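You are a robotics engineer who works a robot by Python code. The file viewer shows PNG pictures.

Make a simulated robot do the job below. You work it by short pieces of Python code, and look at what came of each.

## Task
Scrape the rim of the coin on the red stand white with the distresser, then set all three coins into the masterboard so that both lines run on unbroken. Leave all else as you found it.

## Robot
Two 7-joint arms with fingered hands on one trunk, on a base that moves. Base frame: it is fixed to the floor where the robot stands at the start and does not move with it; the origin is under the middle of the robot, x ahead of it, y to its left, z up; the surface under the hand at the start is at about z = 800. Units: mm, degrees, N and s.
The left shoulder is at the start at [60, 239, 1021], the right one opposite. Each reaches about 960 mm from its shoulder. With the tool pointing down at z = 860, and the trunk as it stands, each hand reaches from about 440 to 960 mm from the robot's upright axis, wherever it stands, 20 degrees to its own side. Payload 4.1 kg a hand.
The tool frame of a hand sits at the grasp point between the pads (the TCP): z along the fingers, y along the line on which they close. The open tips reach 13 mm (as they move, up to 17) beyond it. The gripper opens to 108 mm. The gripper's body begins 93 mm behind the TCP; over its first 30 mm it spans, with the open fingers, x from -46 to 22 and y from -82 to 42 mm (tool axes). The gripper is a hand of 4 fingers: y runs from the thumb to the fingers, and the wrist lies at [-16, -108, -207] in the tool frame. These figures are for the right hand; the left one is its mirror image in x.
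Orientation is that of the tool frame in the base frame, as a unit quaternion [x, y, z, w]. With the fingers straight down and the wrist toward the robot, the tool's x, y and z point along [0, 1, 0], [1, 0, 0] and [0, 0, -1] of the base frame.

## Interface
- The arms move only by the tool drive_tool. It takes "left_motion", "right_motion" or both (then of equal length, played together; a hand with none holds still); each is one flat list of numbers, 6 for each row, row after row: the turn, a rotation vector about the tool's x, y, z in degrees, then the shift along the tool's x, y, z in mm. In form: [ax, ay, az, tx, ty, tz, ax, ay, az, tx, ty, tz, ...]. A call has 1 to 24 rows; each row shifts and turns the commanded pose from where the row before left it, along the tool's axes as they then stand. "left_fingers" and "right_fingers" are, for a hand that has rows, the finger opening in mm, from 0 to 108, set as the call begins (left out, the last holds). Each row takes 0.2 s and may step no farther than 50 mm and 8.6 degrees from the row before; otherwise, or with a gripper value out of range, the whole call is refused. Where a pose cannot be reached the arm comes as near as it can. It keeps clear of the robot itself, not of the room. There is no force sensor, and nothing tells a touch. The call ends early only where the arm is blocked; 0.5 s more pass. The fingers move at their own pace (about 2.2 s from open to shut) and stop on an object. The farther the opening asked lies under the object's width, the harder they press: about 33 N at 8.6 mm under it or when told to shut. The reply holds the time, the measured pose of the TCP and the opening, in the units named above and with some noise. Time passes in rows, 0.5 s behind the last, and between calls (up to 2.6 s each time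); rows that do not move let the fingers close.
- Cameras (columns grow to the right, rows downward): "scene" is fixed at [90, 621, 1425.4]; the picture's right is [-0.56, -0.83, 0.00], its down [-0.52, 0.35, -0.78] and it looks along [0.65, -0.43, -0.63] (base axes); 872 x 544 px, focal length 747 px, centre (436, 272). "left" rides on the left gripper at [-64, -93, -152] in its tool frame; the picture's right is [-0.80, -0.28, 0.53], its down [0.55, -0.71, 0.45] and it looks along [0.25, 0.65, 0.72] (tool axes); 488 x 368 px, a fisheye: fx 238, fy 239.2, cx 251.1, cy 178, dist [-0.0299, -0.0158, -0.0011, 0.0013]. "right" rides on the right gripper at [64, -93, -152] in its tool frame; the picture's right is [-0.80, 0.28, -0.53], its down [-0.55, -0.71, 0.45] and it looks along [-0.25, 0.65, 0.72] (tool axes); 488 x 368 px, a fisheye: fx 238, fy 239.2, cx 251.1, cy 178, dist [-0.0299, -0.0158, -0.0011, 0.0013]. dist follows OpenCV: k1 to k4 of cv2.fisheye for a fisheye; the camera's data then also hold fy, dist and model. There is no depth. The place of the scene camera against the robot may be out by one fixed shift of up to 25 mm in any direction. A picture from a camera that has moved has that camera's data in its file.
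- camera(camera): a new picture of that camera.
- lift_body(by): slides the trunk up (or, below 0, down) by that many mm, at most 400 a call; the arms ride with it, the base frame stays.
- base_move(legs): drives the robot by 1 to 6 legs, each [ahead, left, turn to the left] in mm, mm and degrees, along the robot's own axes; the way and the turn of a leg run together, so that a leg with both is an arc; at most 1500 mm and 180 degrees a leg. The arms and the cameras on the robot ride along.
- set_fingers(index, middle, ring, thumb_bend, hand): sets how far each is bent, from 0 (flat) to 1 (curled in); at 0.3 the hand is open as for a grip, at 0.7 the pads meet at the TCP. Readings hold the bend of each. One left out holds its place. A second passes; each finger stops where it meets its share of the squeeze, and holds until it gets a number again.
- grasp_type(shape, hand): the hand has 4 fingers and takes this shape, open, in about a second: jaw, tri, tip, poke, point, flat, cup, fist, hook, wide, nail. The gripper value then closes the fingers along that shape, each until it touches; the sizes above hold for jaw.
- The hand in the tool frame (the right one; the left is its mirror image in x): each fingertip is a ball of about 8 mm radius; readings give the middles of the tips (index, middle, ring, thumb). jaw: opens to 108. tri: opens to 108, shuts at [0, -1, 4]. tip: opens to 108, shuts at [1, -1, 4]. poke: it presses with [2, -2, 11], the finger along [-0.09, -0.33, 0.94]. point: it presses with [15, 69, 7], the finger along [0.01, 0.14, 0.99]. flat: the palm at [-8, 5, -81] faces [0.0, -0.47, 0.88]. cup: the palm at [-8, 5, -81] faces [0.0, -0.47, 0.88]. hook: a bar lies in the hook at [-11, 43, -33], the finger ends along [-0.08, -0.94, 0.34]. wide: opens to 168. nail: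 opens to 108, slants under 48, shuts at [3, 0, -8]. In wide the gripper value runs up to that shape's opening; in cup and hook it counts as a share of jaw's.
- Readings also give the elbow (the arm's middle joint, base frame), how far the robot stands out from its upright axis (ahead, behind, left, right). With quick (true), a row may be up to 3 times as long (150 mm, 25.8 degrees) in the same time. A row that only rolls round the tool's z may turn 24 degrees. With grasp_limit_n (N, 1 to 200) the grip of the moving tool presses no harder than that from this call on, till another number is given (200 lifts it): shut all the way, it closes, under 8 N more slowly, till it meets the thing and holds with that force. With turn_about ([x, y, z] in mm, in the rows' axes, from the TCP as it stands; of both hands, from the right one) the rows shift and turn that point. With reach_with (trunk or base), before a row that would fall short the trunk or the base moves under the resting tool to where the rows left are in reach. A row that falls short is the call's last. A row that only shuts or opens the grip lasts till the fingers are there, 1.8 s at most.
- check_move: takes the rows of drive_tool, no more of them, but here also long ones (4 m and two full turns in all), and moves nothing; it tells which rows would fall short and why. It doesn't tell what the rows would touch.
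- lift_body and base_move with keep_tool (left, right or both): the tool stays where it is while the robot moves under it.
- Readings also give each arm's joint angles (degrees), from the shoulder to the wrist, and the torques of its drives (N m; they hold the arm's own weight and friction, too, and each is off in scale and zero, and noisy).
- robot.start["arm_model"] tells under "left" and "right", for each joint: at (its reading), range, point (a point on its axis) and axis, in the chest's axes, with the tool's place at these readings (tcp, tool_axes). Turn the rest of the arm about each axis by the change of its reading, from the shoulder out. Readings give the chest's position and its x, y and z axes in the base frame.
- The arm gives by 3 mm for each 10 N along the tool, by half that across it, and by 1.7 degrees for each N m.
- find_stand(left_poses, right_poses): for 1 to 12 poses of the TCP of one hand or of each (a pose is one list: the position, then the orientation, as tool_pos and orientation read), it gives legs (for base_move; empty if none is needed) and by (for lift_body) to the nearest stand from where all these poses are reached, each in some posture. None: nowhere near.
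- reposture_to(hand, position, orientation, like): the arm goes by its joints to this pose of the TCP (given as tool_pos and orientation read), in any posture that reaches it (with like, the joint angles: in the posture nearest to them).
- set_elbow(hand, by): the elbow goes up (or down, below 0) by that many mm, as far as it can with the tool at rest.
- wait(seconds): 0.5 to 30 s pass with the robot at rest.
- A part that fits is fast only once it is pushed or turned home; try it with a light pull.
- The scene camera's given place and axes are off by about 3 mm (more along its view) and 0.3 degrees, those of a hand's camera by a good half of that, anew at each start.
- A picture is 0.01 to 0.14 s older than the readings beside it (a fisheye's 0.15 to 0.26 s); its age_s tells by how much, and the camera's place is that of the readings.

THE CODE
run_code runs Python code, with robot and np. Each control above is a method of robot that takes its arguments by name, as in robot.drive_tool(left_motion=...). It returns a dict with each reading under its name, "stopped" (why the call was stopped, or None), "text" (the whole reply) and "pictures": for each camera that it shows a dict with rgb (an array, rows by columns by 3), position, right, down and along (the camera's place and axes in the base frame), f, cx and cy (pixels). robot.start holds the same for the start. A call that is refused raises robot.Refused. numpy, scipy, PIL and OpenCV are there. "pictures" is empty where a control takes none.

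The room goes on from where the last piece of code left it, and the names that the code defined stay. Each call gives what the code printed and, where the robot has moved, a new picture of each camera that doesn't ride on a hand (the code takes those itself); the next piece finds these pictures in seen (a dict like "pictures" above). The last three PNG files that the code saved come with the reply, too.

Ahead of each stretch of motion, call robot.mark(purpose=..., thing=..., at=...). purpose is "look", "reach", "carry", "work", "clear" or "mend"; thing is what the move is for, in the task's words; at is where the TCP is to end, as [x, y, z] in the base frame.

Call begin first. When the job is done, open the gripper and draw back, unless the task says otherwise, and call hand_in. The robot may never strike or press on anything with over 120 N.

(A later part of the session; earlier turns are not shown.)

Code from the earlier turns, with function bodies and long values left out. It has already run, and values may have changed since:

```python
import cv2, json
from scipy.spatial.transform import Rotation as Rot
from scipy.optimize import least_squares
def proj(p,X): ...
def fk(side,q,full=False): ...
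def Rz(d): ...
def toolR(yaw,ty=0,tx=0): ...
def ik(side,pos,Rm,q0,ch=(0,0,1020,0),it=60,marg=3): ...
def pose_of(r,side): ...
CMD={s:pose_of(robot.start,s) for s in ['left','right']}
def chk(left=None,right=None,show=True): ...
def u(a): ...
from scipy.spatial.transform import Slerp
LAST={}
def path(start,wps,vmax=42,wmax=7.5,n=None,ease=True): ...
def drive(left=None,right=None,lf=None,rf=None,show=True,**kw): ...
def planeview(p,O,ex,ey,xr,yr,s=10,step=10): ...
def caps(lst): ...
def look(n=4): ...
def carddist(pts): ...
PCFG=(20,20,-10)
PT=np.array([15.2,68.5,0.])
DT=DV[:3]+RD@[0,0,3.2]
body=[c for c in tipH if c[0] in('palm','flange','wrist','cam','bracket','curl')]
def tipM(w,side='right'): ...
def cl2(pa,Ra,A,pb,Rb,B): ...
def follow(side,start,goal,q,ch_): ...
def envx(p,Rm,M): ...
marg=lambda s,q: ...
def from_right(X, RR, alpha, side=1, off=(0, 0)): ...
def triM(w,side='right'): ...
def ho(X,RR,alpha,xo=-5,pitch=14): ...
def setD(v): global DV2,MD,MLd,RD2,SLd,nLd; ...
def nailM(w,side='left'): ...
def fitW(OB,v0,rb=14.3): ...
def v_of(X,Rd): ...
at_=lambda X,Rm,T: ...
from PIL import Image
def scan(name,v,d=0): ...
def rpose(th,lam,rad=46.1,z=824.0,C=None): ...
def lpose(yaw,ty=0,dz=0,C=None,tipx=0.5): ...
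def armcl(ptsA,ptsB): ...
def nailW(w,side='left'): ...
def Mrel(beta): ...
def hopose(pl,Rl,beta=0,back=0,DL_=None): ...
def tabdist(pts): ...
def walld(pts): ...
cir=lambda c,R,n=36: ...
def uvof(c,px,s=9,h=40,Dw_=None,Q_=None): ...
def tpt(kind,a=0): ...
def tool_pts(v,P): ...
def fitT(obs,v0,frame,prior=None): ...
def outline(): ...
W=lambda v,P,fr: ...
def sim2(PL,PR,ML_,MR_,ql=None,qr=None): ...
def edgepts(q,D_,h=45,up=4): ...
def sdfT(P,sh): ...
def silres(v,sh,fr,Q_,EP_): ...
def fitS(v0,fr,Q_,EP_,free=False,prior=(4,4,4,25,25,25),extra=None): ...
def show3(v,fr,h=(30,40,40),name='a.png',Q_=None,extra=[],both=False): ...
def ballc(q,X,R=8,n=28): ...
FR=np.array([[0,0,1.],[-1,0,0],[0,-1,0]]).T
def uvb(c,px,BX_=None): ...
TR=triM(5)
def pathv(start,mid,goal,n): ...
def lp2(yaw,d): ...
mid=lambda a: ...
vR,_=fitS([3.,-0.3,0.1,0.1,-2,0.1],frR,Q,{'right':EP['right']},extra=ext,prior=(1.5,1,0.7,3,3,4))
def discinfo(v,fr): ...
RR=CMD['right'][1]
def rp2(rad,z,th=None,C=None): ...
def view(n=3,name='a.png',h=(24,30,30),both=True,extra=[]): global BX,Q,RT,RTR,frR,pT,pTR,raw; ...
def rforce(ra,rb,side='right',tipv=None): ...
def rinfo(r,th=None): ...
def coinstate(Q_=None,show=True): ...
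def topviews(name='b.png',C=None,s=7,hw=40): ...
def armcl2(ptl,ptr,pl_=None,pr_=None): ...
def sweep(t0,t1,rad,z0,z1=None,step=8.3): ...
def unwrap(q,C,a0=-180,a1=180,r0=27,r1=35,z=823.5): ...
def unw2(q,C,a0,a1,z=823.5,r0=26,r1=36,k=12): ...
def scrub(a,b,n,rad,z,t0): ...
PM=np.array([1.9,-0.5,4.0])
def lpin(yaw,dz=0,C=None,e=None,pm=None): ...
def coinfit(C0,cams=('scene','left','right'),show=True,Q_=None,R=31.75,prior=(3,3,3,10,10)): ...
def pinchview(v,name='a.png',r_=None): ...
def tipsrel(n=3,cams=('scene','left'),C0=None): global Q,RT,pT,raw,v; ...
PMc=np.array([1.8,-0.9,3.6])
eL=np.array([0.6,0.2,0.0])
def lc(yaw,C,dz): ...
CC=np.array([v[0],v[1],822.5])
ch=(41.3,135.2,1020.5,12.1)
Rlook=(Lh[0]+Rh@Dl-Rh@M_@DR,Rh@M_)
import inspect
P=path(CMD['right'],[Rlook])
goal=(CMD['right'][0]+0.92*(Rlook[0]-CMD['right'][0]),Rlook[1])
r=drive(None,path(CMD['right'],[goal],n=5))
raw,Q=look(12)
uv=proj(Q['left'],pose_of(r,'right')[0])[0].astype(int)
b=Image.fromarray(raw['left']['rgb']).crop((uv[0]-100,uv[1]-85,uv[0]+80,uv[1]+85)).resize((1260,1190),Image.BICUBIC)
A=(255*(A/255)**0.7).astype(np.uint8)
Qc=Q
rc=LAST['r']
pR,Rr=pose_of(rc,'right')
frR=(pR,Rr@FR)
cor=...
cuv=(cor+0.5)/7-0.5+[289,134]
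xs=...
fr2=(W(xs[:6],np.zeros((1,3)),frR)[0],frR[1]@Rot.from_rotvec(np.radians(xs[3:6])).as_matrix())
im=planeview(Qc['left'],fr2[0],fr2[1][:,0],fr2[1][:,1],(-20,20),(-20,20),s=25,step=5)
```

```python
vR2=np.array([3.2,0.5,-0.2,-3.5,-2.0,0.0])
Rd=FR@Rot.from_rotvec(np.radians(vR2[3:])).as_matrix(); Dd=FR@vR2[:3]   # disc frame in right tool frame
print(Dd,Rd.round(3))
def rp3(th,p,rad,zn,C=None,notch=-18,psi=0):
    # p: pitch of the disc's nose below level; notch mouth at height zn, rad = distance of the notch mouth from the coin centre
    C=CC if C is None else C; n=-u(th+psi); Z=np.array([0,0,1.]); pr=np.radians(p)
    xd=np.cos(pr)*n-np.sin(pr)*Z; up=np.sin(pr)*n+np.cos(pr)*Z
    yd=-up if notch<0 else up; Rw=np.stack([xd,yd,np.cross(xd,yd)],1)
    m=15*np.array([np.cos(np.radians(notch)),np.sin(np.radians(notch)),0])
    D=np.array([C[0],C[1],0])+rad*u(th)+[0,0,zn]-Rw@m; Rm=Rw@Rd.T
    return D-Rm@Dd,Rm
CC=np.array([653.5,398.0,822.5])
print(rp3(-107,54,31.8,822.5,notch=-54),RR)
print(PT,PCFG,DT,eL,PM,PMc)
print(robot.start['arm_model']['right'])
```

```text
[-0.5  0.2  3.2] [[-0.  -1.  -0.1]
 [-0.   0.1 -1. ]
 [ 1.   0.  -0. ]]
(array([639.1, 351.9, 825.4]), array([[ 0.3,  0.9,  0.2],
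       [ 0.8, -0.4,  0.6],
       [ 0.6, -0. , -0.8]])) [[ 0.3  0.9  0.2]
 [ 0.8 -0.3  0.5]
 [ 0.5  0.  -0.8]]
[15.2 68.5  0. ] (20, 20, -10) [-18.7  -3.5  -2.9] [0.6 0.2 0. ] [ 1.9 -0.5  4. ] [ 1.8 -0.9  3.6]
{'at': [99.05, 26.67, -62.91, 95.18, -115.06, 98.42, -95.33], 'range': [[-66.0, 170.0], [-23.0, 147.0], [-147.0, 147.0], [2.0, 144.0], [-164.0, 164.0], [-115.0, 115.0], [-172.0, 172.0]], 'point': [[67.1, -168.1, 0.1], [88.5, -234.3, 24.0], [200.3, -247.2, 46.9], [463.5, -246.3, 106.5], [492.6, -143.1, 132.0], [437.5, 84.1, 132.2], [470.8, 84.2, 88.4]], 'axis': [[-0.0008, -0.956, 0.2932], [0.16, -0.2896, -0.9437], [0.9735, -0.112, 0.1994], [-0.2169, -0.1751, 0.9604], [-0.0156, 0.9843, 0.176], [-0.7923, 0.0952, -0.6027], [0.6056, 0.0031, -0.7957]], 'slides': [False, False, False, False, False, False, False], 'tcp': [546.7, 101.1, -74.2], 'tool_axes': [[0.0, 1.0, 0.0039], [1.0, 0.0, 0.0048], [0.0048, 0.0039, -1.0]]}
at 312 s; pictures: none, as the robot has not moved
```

```python
ch=(40.5,137.6,1022.0,12.1) if len(ch)==4 else ch
print(ch)
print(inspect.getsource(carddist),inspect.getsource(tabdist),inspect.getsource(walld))
print(body)
q0=np.array(LAST['r']['right_joint angles'])
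for p in (18,24,30):
    q=q0.copy(); print('pitch',p)
    q,_,_=ik('right',*rp3(-107,p,31.8,822.5),q,ch); qs=q.copy()
    for rng_ in (range(-107,-30,12),range(-119,-215,-12)):
        q=qs.copy()
        for th in rng_:
            ps=rp3(th,p,31.8,822.5); q,e,pts=ik('right',*ps,q,ch)
            print('  ',th,'e',round(e),'m',marg('right',q),q.round(),'env',envx(*ps,TR),'card',carddist(pts),'tab',tabdist(pts),'wall',walld(pts))
```

```text
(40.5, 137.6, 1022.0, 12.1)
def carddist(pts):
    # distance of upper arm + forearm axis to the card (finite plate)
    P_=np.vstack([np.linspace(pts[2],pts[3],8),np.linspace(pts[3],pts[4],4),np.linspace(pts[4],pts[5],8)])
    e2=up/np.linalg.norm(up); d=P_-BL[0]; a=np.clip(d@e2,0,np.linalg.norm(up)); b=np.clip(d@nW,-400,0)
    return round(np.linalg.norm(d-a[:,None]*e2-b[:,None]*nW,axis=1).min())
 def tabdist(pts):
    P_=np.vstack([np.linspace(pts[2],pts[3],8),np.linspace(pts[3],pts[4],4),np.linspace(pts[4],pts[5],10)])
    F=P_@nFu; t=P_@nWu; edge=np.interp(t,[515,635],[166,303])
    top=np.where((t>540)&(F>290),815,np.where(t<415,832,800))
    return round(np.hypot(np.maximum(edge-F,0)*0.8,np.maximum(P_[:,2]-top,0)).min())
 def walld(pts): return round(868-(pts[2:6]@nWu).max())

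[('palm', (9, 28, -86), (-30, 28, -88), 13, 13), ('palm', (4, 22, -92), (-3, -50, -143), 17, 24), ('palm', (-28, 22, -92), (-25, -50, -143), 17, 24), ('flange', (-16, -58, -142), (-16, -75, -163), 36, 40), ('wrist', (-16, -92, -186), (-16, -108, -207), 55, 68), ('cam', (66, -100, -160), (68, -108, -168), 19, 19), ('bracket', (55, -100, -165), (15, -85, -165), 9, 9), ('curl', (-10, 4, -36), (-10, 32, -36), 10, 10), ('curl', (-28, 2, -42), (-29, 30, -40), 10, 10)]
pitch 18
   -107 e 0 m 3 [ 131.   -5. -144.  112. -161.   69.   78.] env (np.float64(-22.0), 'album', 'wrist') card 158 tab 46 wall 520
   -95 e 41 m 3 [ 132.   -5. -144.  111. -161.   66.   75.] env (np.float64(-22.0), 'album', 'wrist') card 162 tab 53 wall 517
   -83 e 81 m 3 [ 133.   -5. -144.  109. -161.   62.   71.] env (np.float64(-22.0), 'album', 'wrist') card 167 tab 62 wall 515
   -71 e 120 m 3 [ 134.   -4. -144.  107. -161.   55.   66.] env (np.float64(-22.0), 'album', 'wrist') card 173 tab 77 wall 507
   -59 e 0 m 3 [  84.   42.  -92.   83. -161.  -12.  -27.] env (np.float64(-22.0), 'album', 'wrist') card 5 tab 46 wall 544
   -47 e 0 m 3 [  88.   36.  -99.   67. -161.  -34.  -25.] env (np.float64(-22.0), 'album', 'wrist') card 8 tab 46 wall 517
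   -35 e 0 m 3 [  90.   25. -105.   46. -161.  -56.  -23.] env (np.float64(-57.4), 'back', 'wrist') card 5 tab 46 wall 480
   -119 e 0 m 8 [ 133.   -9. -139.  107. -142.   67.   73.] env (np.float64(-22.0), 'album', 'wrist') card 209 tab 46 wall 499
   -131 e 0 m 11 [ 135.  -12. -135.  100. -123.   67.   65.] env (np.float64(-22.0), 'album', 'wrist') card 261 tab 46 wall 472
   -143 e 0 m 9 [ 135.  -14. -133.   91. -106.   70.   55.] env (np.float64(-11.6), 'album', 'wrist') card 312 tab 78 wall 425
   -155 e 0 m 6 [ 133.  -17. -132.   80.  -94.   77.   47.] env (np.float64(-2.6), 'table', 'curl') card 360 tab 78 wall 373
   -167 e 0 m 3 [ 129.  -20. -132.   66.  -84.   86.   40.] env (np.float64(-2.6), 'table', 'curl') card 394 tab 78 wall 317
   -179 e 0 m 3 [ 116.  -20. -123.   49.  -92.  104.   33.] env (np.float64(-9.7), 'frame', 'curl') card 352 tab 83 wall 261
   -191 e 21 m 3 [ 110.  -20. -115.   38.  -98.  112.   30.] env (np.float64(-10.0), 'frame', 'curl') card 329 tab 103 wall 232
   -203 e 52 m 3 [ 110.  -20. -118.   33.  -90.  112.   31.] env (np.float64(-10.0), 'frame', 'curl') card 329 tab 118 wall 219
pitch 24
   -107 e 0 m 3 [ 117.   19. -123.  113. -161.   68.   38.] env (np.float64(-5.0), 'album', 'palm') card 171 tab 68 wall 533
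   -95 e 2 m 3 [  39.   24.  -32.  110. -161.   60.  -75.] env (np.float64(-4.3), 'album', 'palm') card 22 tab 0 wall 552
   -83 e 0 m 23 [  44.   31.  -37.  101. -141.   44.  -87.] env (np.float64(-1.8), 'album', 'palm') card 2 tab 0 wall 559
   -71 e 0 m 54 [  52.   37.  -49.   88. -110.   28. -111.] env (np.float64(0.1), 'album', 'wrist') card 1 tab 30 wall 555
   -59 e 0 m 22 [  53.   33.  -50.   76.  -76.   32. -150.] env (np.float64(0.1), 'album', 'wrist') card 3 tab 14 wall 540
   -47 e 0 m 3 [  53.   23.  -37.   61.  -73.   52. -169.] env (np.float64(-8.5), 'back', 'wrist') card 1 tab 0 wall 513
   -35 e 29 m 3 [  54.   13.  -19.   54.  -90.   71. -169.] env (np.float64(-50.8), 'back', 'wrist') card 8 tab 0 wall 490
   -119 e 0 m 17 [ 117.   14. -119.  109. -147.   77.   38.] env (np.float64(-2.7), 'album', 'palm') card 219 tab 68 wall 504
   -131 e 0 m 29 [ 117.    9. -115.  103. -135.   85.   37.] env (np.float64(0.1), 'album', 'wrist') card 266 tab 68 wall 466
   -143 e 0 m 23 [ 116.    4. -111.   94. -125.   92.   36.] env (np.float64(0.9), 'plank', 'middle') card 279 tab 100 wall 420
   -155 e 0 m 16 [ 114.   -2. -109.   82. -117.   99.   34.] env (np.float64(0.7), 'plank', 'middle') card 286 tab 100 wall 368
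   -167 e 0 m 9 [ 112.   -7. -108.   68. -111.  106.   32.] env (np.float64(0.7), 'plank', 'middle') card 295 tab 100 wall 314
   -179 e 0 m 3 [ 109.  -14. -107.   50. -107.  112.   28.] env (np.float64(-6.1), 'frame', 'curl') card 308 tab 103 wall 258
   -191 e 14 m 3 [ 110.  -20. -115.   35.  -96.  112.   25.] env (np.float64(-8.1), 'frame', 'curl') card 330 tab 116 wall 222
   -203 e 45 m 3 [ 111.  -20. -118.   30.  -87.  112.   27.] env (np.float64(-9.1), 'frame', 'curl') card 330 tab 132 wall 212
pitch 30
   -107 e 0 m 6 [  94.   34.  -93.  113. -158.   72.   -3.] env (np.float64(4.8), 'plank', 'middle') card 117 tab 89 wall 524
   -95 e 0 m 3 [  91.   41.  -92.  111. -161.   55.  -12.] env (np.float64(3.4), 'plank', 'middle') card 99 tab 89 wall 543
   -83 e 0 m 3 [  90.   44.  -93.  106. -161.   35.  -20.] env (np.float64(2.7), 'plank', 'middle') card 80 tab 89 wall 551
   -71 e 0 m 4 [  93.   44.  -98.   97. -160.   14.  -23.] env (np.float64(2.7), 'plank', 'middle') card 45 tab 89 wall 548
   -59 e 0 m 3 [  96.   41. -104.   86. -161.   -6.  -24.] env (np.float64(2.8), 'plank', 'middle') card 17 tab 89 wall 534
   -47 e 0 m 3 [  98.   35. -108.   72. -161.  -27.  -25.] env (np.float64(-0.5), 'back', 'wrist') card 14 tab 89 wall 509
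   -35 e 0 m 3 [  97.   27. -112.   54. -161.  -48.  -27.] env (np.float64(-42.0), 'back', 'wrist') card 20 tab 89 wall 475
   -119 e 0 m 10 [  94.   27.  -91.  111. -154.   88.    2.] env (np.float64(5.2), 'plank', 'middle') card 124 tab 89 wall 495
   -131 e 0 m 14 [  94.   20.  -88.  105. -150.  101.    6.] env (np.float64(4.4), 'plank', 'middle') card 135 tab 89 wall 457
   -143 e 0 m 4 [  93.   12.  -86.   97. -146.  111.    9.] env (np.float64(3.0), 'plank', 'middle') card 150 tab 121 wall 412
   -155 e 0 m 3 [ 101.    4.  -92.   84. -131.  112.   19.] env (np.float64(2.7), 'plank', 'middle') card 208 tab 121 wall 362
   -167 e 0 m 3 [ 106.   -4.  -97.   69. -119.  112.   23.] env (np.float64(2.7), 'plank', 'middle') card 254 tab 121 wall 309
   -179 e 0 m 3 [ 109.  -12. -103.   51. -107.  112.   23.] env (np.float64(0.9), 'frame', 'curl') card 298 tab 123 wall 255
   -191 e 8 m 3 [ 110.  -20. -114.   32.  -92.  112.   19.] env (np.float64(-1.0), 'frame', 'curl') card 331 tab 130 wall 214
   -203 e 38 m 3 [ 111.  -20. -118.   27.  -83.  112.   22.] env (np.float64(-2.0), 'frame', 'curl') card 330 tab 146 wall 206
at 312 s; pictures: none, as the robot has not moved
```

```python
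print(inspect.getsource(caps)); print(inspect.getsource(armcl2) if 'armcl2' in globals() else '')
def pointM(side='left'):
    H=body+[('index',(15,69,0),(14,62,-25),8,9),('index',(14,62,-25),(9,30,-82),9,11),('thumb',(0,-5,-28),(-3,-38,-48),10,13),('thumb',(-3,-38,-48),(0,-28,-100),15,21),('curl',(-10,10,-24),(-10,32,-30),10,10),('curl',(-10,32,-36),(-10,30,-86),10,10),('curl',(-29,30,-40),(-30,28,-86),10,10)]
    n,S=caps(H)
    if side=='left': S=S*[-1,1,1,1]
    return n,S
PL_M=pointM(); PTl=np.array([-15.2,68.5,0.])
def lpp(yaw,d,ty=-20,tx=-10,C=None):
    C=CC if C is None else C; Rm=toolR(yaw,ty,tx); return np.array([C[0],C[1],823.5+7.5-d])-Rm@PTl-eL,Rm
ql0=np.array(LAST['r']['left_joint angles']); qr0=np.array(LAST['r']['right_joint angles'])
for ty in (-20,-5,10):
  for yaw in (-20,-40,-60,-80,-100):
    ps=lpp(yaw,0,ty); ql=ql0.copy()
    for p_ in path(CMD['left'],[ps]): ql,el,ptl=ik('left',*p_,ql,ch)
    out=[]
    qr,_,_=ik('right',*rp3(-107,30,31.8,822.5),qr0,ch)
    for th in (-100,-125,-150,-170):
        pr=rp3(th,28,31.8,822.5); qr,er,ptr=ik('right',*pr,qr,ch); c=cl2(*ps,PL_M,*pr,TR); out.append((float(c[0]),c[1],c[2],round(armcl(ptl,ptr))))
    nI=[i for i,k in enumerate(PL_M[0]) if k!='index']
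    print(ty,yaw,'e',round(el),'m',marg('left',ql),ql.round(),'env',envx(*ps,([PL_M[0][i] for i in nI],PL_M[1][nI])),'wall',walld(ptl),'tab',tabdist(ptl),out)
```

```text
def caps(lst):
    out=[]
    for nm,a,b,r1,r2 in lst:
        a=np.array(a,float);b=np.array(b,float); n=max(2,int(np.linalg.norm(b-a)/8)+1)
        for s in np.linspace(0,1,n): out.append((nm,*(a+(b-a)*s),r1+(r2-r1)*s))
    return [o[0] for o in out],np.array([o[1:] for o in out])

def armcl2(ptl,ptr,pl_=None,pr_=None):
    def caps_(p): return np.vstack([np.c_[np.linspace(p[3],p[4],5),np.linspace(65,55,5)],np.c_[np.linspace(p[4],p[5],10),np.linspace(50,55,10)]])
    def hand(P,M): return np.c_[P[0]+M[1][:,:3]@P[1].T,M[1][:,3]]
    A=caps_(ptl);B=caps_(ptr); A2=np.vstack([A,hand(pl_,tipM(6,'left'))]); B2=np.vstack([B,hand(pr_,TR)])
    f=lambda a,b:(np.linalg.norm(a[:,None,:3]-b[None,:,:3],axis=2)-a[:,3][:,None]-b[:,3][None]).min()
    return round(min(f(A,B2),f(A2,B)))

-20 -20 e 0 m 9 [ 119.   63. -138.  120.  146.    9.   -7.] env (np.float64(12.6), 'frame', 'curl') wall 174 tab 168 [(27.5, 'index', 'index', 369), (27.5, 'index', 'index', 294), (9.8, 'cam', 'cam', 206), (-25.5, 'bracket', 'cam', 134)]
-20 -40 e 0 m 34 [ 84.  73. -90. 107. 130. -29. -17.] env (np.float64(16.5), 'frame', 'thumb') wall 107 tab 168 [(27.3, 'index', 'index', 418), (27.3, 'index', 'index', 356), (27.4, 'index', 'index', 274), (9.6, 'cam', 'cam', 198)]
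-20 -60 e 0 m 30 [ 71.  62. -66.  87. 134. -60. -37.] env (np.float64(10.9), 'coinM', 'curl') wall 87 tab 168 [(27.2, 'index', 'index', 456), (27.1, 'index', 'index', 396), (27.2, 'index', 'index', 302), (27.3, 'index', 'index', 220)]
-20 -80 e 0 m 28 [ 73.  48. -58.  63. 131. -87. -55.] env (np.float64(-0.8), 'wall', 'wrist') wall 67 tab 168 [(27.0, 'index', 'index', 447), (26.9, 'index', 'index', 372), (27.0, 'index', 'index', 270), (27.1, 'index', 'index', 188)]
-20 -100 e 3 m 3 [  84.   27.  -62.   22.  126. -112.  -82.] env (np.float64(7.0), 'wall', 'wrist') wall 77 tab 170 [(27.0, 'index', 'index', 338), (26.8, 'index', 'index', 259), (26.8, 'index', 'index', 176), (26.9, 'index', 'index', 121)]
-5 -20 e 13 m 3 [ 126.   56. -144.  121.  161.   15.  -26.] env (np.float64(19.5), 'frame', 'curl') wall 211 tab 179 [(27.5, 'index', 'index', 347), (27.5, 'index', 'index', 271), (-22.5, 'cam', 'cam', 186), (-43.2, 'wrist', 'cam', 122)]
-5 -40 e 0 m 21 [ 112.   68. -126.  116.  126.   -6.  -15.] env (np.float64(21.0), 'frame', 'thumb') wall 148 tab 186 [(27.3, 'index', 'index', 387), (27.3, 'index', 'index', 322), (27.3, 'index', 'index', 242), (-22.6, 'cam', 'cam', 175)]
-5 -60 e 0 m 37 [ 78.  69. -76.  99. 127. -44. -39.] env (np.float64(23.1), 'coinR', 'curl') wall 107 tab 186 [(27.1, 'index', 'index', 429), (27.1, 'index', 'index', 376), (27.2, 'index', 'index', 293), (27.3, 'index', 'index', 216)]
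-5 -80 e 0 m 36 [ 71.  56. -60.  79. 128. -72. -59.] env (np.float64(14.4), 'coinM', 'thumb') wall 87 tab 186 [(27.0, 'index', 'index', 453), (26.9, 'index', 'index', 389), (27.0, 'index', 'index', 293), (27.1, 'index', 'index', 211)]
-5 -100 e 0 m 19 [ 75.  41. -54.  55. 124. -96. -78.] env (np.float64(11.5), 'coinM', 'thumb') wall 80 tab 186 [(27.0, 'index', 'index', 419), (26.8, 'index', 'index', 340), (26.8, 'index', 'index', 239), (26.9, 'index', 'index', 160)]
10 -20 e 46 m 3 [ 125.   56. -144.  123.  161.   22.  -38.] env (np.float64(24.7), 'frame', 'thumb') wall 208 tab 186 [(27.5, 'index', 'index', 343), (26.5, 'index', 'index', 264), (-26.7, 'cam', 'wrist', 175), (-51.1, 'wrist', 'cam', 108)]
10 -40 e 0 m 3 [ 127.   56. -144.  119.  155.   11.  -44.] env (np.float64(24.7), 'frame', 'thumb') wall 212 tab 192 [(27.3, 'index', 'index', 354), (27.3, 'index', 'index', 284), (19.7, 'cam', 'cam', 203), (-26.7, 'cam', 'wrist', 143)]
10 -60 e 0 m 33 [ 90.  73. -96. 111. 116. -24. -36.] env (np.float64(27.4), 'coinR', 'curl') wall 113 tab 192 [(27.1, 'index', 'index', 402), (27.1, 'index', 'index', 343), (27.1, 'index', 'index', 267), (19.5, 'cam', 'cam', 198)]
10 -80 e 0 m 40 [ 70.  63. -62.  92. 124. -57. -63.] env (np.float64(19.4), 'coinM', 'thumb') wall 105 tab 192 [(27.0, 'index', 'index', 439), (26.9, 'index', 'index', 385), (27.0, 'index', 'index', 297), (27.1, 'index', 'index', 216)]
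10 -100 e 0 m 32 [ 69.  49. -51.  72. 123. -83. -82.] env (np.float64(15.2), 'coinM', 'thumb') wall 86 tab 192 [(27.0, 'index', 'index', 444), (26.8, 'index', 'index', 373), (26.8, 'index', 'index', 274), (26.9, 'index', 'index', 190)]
at 312 s; pictures: none, as the robot has not moved
```

```python
LY,LT=-52,-10
gl=lpp(LY,-12,LT); TH=-145; PP=27
gr=rp3(TH,PP,31.8+14,822.5+6)
print(CMD['left'][0],gl[0],CMD['right'][0],gr[0])
Rs=Slerp([0,1],Rot.from_matrix([CMD['right'][1],gr[1]])); print(np.degrees((Rot.from_matrix(CMD['right'][1]).inv()*Rot.from_matrix(gr[1])).magnitude()))
Ls=Slerp([0,1],Rot.from_matrix([CMD['left'][1],gl[1]])); print(np.degrees((Rot.from_matrix(CMD['left'][1]).inv()*Rot.from_matrix(gl[1])).magnitude()))
N=18
PR=path(CMD['right'],[(np.array([495,310,965.]),Rs(0.12).as_matrix()),(np.array([545,305,895.]),Rs(0.7).as_matrix()),(gr[0]+[-15,-12,16],Rs(0.95).as_matrix()),gr],n=N)
PL=path(CMD['left'],[(np.array([600,405,890.]),Ls(0.55).as_matrix()),(gl[0]+[0,0,12],Ls(0.95).as_matrix()),gl],n=11)
ql,qr=sim2(PL,PR,PL_M,TR)
chk(PL+[PL[-1]]*(N-len(PL)),PR)
```

```text
[594.5 346.4 881.4] [621.5 458.9 828.6] [489.  361.6 973.2] [601.5 362.  832.8]
45.08626567795793
53.73505166527271
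0 e 0 0 m 11 25 hh 28.3 cam thumb env 65.5 coinR 127.4 album card 196 tab 187 wall 156 arms 296
1 e 0 0 m 15 24 hh 55.0 cam thumb env 69.7 coinR 124.8 album card 194 tab 196 wall 153 arms 315
2 e 0 0 m 19 23 hh 87.6 cam thumb env 72.4 coinR 118.9 album card 193 tab 192 wall 147 arms 338
3 e 0 0 m 21 22 hh 108.2 cam thumb env 74.4 coinR 114.2 album card 195 tab 201 wall 139 arms 350
4 e 0 0 m 23 21 hh 119.0 thumb thumb env 76.0 coinR 108.9 album card 200 tab 210 wall 129 arms 357
5 e 0 0 m 26 20 hh 127.2 thumb index env 77.4 coinR 101.9 album card 204 tab 219 wall 120 arms 364
6 e 0 0 m 30 18 hh 133.4 index index env 73.9 coinR 93.8 album card 207 tab 223 wall 115 arms 376
7 e 0 0 m 30 17 hh 140.9 index index env 60.3 coinR 84.8 album card 209 tab 218 wall 111 arms 389
8 e 0 0 m 30 16 hh 145.7 index index env 39.5 coinR 74.7 album card 210 tab 208 wall 110 arms 395
9 e 0 0 m 31 14 hh 140.9 index index env 22.3 coinR 63.7 album card 211 tab 200 wall 110 arms 391
10 e 0 0 m 32 13 hh 134.0 index index env 11.6 coinR 52.8 album card 212 tab 193 wall 111 arms 385
11 e 0 0 m 32 11 hh 126.1 index index env 11.6 coinR 42.2 album card 212 tab 193 wall 111 arms 380
12 e 0 0 m 32 11 hh 112.0 index index env 11.6 coinR 31.1 album card 213 tab 193 wall 111 arms 369
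13 e 0 0 m 32 10 hh 93.5 index index env 11.6 coinR 22.6 album card 216 tab 193 wall 111 arms 354
14 e 0 0 m 32 10 hh 73.9 index index env 11.6 coinR 22.2 album card 218 tab 193 wall 111 arms 339
15 e 0 0 m 32 10 hh 57.0 index index env 11.6 coinR 17.2 album card 220 tab 193 wall 111 arms 329
16 e 0 0 m 32 10 hh 46.0 index index env 11.6 coinR 15.1 album card 219 tab 193 wall 111 arms 323
17 e 0 0 m 32 10 hh 41.3 index index env 11.6 coinR 12.1 plank card 219 tab 193 wall 111 arms 320
every row is in reach
left fingertips at the last pose, as now bent (base frame): [[650.0, 424.0, 833.0], [627.0, 480.0, 876.0], [639.0, 497.0, 881.0], [597.0, 496.0, 818.0]]
right fingertips at the last pose, as now bent (base frame): [[612.0, 357.0, 842.0], [604.0, 354.0, 824.0], [534.0, 324.0, 843.0], [598.0, 371.0, 835.0]]
at 312 s; pictures: scene
```

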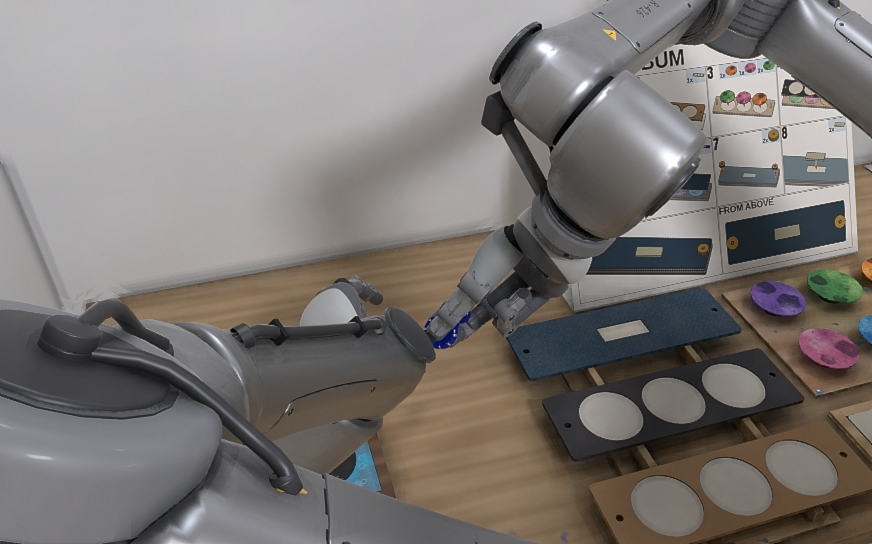

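```python
robot.mark(purpose='reach',thing='coin on the red stand',at=[float(x) for x in gl[0]])
r=robot.grasp_type(shape='point',hand='left'); LAST['r']=r; print(r['left_fingertips'],r['left_bend'])
r=drive(PL,PR)
raw,Q=look(6)
Image.fromarray(np.hstack([raw['left']['rgb'],raw['right']['rgb']])).resize((1800,679),Image.LANCZOS).save('b.png')
```

```text
[[-14.9, 69.8, -1.3], [10.4, -8.3, -55.3], [27.4, -10.7, -63.1], [-10.8, 35.8, -28.7]] [0.27, 0.96, 0.98, 0.95]
t 317.3 stopped None chest [39.9, 137.8, 1024.8]
left [622.4 459.6 827. ] err [ 0.9  0.7 -1.6] rot [ 0.  -0.2 -0. ] w 0.2 tips [[-14.4, 68.0, 0.1], [10.9, -7.9, -61.2], [27.0, -11.2, -68.7], [-10.5, 34.4, -28.6]] bend [0.28, 0.99, 1.0, 0.99] 
   q [86.6, 71.2, -88.4, 103.0, 132.1, -36.0, -32.2] tau [22.21, 7.03, 12.44, -1.92, -0.15, 0.48, 0.11]
right [600.7 360.3 834.6] err [-0.8 -1.7  1.8] rot [-0.1  0.   0.3] w 4.3 tips [[9.5, 9.7, 3.8], [-9.6, 8.0, 3.6], [-27.7, -4.9, -70.6], [0.9, -9.9, 2.8]] bend [0.69, 0.69, 1.0, 0.68] 
   q [110.8, 7.6, -103.3, 96.6, -127.1, 100.6, 30.0] tau [26.78, 7.54, 4.3, -1.67, -0.38, 1.26, 0.02]
at 317 s; pictures: scene, b.png
```

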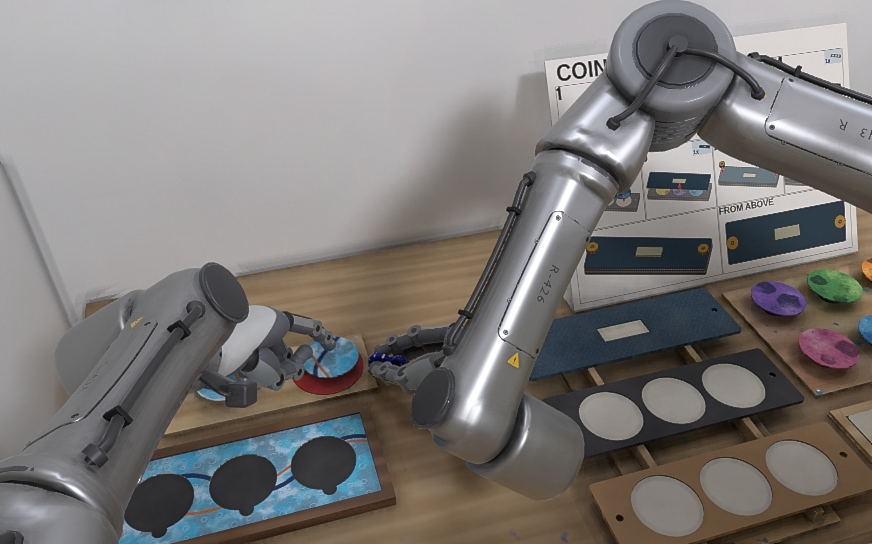

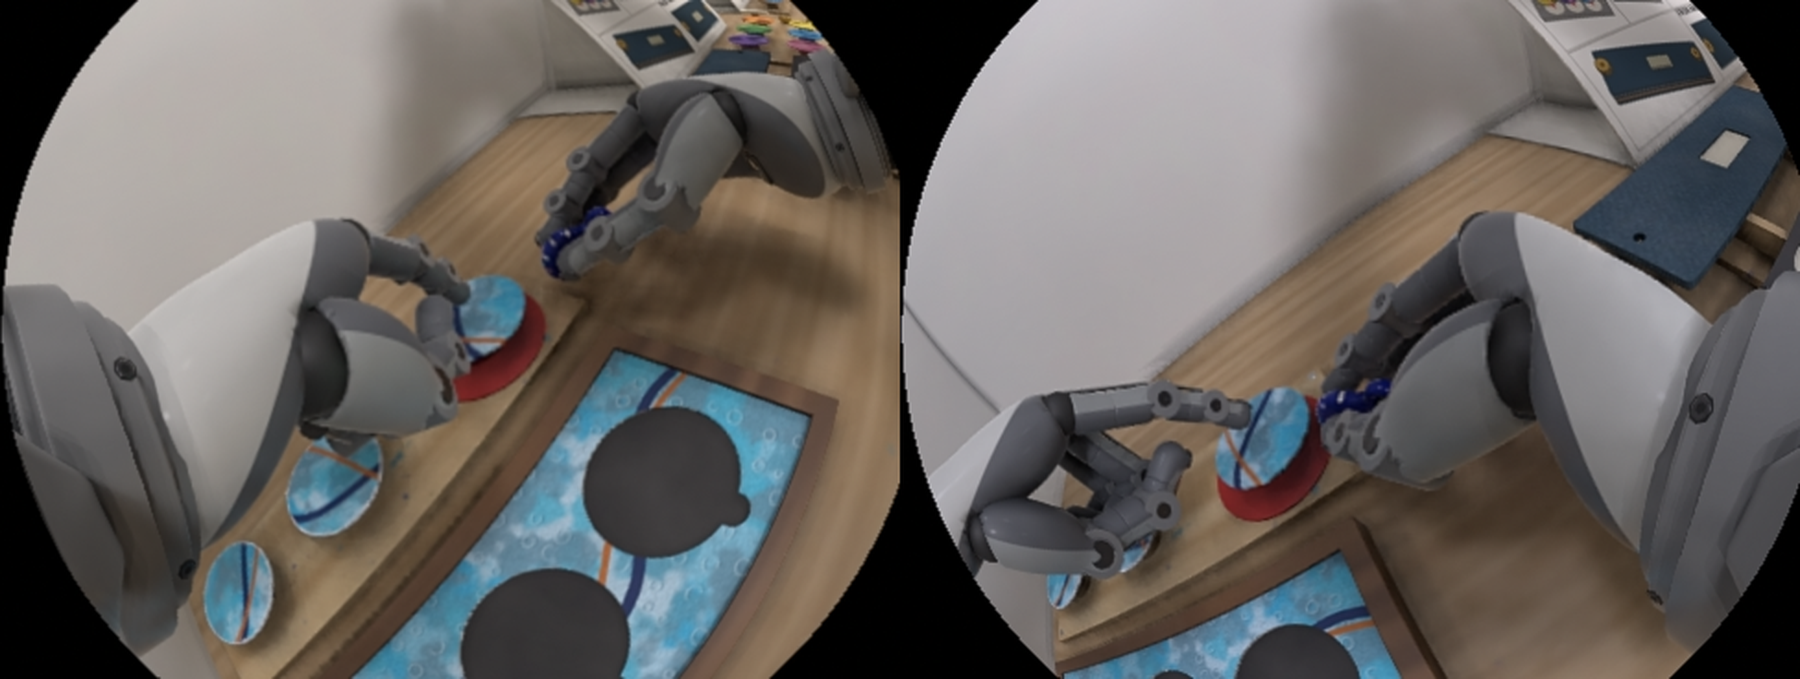

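```python
raw,Q=look(12)
def zoom3(P,h=(45,45,45),name='a.png',Q_=None,extra=[],s=600,g=0.8):
    Q_=Q_ or Q; ims=[]
    for c,hh in zip(('scene','left','right'),h):
        uv=proj(Q_[c],P)[0].astype(int); box=(uv[0]-hh,uv[1]-hh,uv[0]+hh,uv[1]+hh)
        a=np.array(Image.fromarray(Q_[c]['rgb']).crop(box).resize((s,s),Image.BICUBIC)); a=(255*(a/255.)**g).astype(np.uint8).copy()
        for X,col in extra:
            for x in (proj(Q_[c],X)-box[:2]+0.5)*s/(2*hh): cv2.circle(a,(int(x[0]),int(x[1])),2,col,-1)
        ims.append(a)
    Image.fromarray(np.hstack(ims)).save(name)
v=coinfit([653.5,398,823.5]); 
for c in ('scene','left','right'): coinfit(v[:3],(c,),prior=(3,3,0.01,0.01,0.01))
zoom3(CC+20*u(TH),(55,45,45))
```

```text
coin top centre [653.5 399.1 825.3] tilt [-0.8 -3.2] n [79, 50, 71] med 0.34
coin top centre [652.4 399.2 825.3] tilt [-0. -0.] n [86] med 0.3
coin top centre [652.3 400.  825.3] tilt [-0. -0.] n [57] med 0.33
coin top centre [655.7 398.2 825.3] tilt [-0. -0.] n [97] med 0.29
at 317 s; pictures: a.png
```

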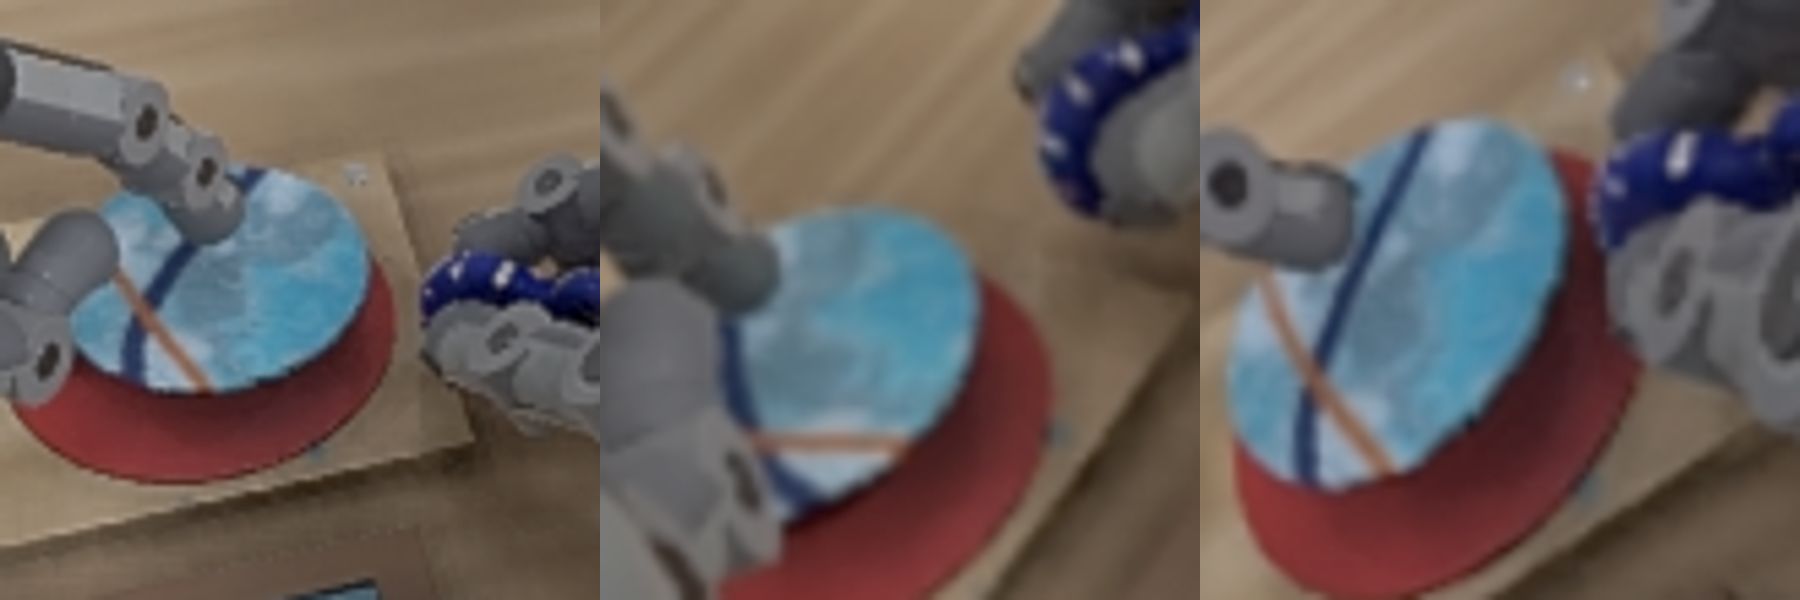

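```python
rLfree=LAST['r']
def lforce(rb,ra=None):
    ra=ra or rLfree; q=np.array(rb['left_joint angles']); T,A,pts,axs=fk('left',q,True)
    tip=T+A@PTl; J=np.cross(axs,tip-pts)/1000; d=np.array(rb['left_joint torques'])-np.array(ra['left_joint torques'])
    W_=1/np.array([0.6,0.6,0.6,0.5,0.12,0.12,0.08]); return (Rz(12.1)@np.linalg.lstsq(J*W_[:,None],d*W_,rcond=None)[0]).round(1)
g=lpp(LY,7,LT)
robot.mark(purpose='work',thing='coin on the red stand',at=[float(x) for x in g[0]])
r=drive([lpp(LY,d,LT) for d in (-7,-3,-0.5,2,4.5,7)],None,grasp_limit_n=200)
p,Rm=pose_of(r,'left'); print('ball',p+Rm@np.array(r['left_fingertips'][0]),'F',lforce(r))
```

```text
t 319.0 stopped None chest [39.8, 138.5, 1025.9]
left [621.4 460.4 812.7] err [-0.1  1.5  3.1] rot [-0.8 -0.5 -0. ] w 0.2 tips [[-14.9, 69.7, -0.1], [10.9, -7.9, -61.2], [27.0, -11.2, -68.7], [-10.5, 34.4, -28.6]] bend [0.26, 0.99, 1.0, 0.99] 
   q [84.4, 70.8, -87.9, 103.0, 131.9, -34.7, -33.4] tau [18.64, 5.82, 9.44, -0.87, -0.3, -0.06, 0.05]
ball [653.6 398.8 828.4] F [ 0.9 -1.6 -6.1]
at 319 s; pictures: scene
```

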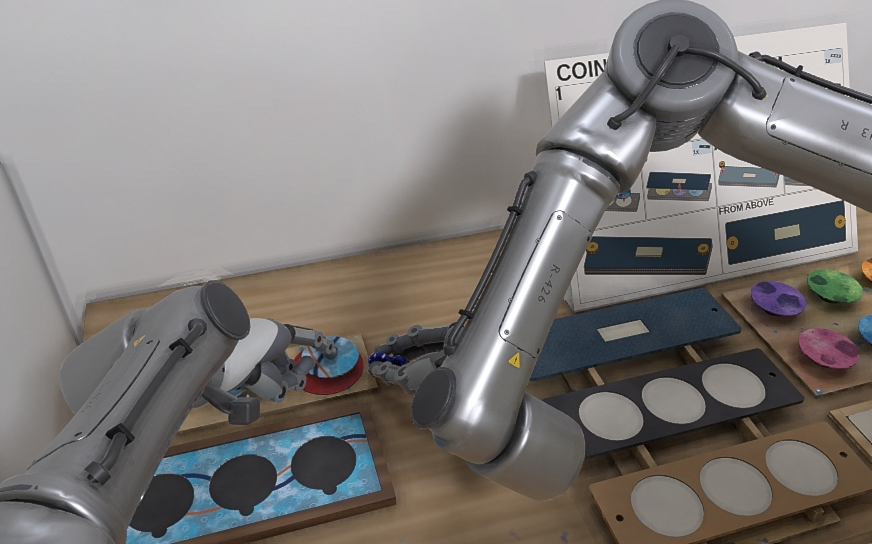

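```python
CC=np.array([653.5,398.5,822.5])
eR=np.array([-0.8,-1.4,1.8])
def rq(th,rad,zn,p=None):
    P_,R_=rp3(th,PP if p is None else p,rad,zn); return P_-eR,R_
g=rq(TH,31.8+3,822.5)
robot.mark(purpose='work',thing='rim of the coin on the red stand',at=[float(x) for x in g[0]])
r=drive([lpp(LY,d,LT) for d in (9,11)],path(CMD['right'],[g],n=3))
p,Rm=pose_of(r,'left'); print('ball',p+Rm@np.array(r['left_fingertips'][0]),'F',lforce(r))
rRfree=r
def notchpos(r,a=-18):
    p,Rm=pose_of(r,'right'); return p+Rm@(Dd+Rd@(15*np.array([np.cos(np.radians(a)),np.sin(np.radians(a)),0])))
def ninfo(r):
    n=notchpos(r); d=n-CC; th=np.degrees(np.arctan2(d[1],d[0])); p,Rm=pose_of(r,'right'); e=p-CMD['right'][0]
    global TH; old=TH; TH=th; F=rforce(rRfree,r,tipv=np.array([4,0,17.])); TH=old
    print('notch r %.1f th %.1f z %.1f'%(np.hypot(*d[:2]),th,n[2]),'err',np.round([e@u(th),e@u(th+90),e[2]],1),'F',F,'tips',[r['right_fingertips'][i] for i in (0,1,3)],'w',r['right_gripper_width'])
ninfo(r)
raw,Q=look(12)
zoom3(CC+33*u(TH),(22,22,22),extra=[(np.array([notchpos(r,a) for a in (18,-18,-54,-90)]),(255,0,0)),(np.array([CC+31.8*u(a)+[0,0,1] for a in range(0,360,6)]),(0,255,0))])
```

```text
t 320.1 stopped None chest [39.4, 138.2, 1025.8]
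left [622.2 459.6 811.2] err [0.7 0.2 5.6] rot [-1.2 -0.9  0. ] w 0.2 tips [[-15.7, 69.1, -0.9], [10.9, -7.9, -61.2], [27.0, -11.2, -68.7], [-10.5, 34.4, -28.6]] bend [0.27, 0.99, 1.0, 0.99] 
   q [83.5, 70.8, -87.1, 102.6, 132.5, -34.6, -34.4] tau [16.2, 5.24, 7.1, -0.7, -0.83, -0.81, -0.04]
right [609.2 369.2 827.3] err [-2.2 -1.   2.3] rot [ 0.1 -0.1  0.2] w 4.3 tips [[9.5, 9.7, 3.8], [-9.6, 8.0, 3.6], [-27.7, -4.9, -70.6], [0.9, -9.9, 2.8]] bend [0.69, 0.69, 1.0, 0.68] 
   q [109.8, 6.6, -103.8, 93.6, -128.1, 99.2, 28.8] tau [26.21, 7.27, 4.42, -2.32, -0.53, 1.06, -0.07]
ball [653.3 398.3 828.4] F [  0.7  -0.8 -10.9]
notch r 35.7 th -146.9 z 823.1 err [ 2.3 -0.4  2.3] F [0. 0. 0.] tips [[9.5, 9.7, 3.8], [-9.6, 8.0, 3.6], [0.9, -9.9, 2.8]] w 4.3
at 320 s; pictures: scene, a.png
```

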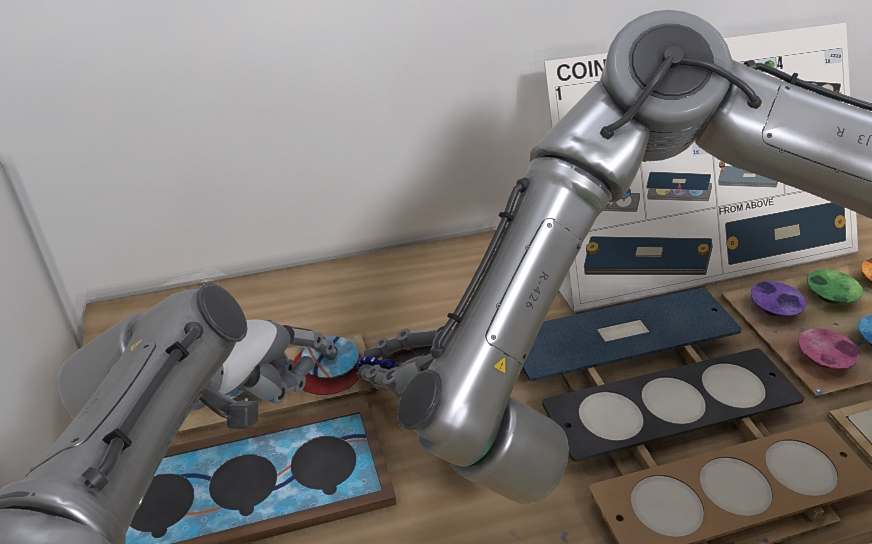

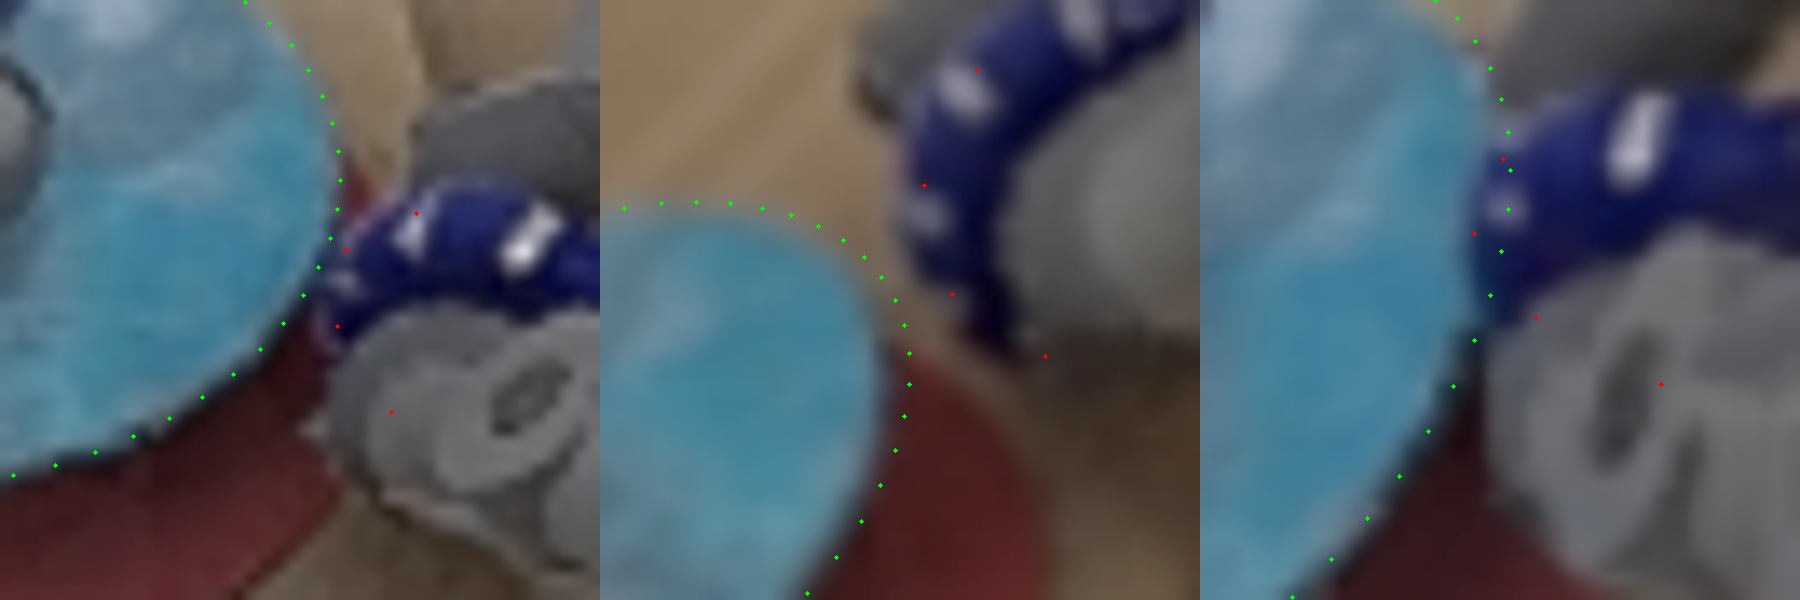

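```python
eR=np.array([-1.6,-1.0,2.2])
def stroke(t0,t1,rad,z0,z1=None,p=None,step=8.3):
    n=int(np.ceil(abs(t1-t0)/step)); z1=z0 if z1 is None else z1
    return [rq(t0+(t1-t0)*i/n,rad,z0+(z1-z0)*i/n,p) for i in range(1,n+1)]
r=drive(None,[rq(-140,33,824.6),rq(-136,31.2,824.8),rq(-135,29.8,824.8)],show=False); ninfo(r)
z=824.8; t=-135
for k in range(4):
    t2=-159 if t==-135 else -135
    r=drive(None,stroke(t,t2,29.8,z,z-0.7),show=False); t=t2; z-=0.7; ninfo(r)
raw,Q=look(10)
zoom3(CC+28*u(TH),(30,30,30))
```

```text
notch r 31.0 th -136.1 z 823.9 err [ 3.  -0.9  1.3] F [ 3.2 -0.3 -0.1] tips [[9.5, 9.7, 3.8], [-9.6, 8.0, 3.6], [0.9, -9.9, 2.8]] w 4.4
notch r 30.7 th -154.9 z 823.6 err [2.8 2.5 1.7] F [ 3.2  0.8 -0.3] tips [[9.5, 9.7, 3.8], [-9.6, 8.0, 3.6], [0.9, -9.9, 2.8]] w 4.4
notch r 28.8 th -136.5 z 823.8 err [ 0.8 -1.   2.6] F [-1.4 -0.8  1.6] tips [[9.3, 9.5, 4.0], [-9.6, 8.0, 3.6], [0.9, -9.9, 2.8]] w 4.2
notch r 30.6 th -158.8 z 822.3 err [2.7 0.5 1.8] F [ 0.3 -0.4  0.4] tips [[9.3, 9.5, 4.0], [-9.6, 8.0, 3.6], [0.9, -9.9, 2.8]] w 4.1
notch r 29.0 th -134.7 z 822.1 err [ 1.1 -0.2  2.2] F [ 0.9 -0.2  0.3] tips [[9.3, 9.5, 4.0], [-9.6, 8.0, 3.6], [0.9, -9.9, 2.8]] w 4.2
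at 326 s; pictures: scene, a.png
```

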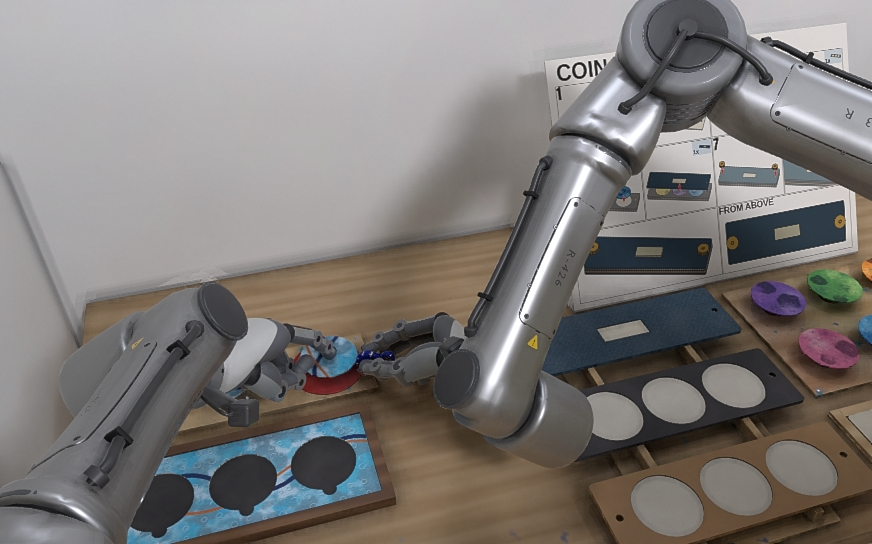

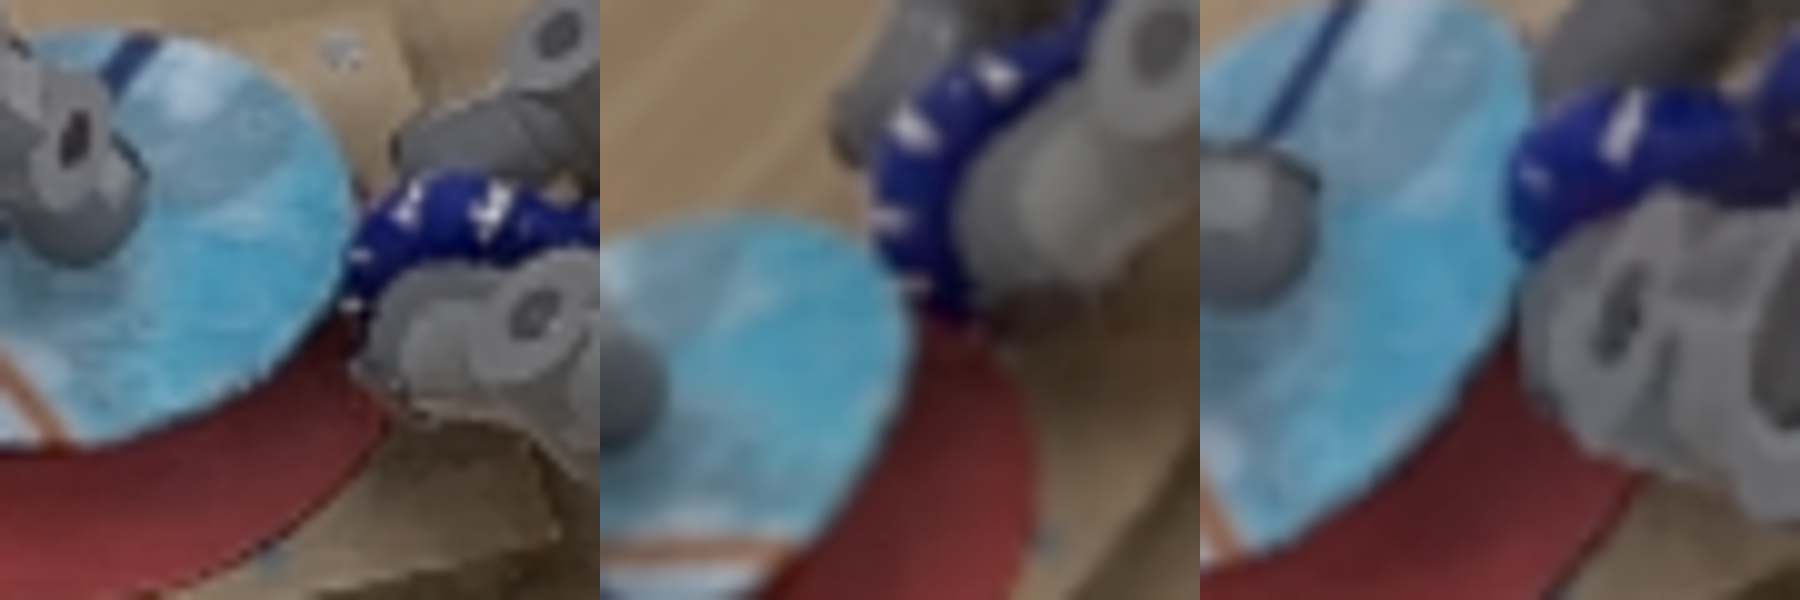

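```python
raw,Q=look(16)
r=LAST['r']; pR,Rr=pose_of(r,'right'); frR=(pR,Rr@FR)
for c in ('scene','left','right'): coinfit([653.5,398.5,823.5],(c,),prior=(3,3,0.01,0.01,0.01))
D_=W(vR2,np.zeros((1,3)),frR)[0]
EP={c:edgepts(Q[c],D_,h=30)[0] for c in Q}
for c in Q:
    print(c,end=' '); fitS(vR2,frR,Q,{c:EP[c]},prior=(3,3,3,0.1,0.1,0.1))
ex=[(np.array([notchpos(r,a) for a in (18,-18,-54,-90,-126)]),(255,0,0)),(np.array([CC+31.8*u(a)+[0,0,1] for a in range(0,360,6)]),(0,255,0))]
zoom3(CC+31*u(-135),(14,14,14),extra=ex,name='a.png')
zoom3(CC+31*u(-135),(14,14,14),name='b.png',g=0.6)
```

```text
coin top centre [655.2 399.2 823.5] tilt [-0. -0.] n [82] med 0.3
coin top centre [658.  398.3 823.5] tilt [-0. -0.] n [74] med 0.35
coin top centre [657.1 399.7 823.5] tilt [-0. -0.] n [98] med 0.41
scene v [ 4.7  4.2 -1.8 -3.5 -2.   0. ] sd [1.9 1.7 2.4 0.1 0.1 0.1] shape [14.7  3.4  1.6 24.7  7.5  6. ] rms 2.05 59
left v [ 3.2 -0.9  7.  -3.5 -2.  -0. ] sd [0.6 1.7 3.  0.1 0.  0.1] shape [14.7  3.4  1.6 24.7  7.5  6. ] rms 1.86 72
right v [-0.2 -0.2  3.1 -3.5 -1.9  0. ] sd [2.2 0.8 1.5 0.1 0.  0.1] shape [14.7  3.4  1.6 24.7  7.5  6. ] rms 1.9 66
at 326 s; pictures: a.png, b.png
```

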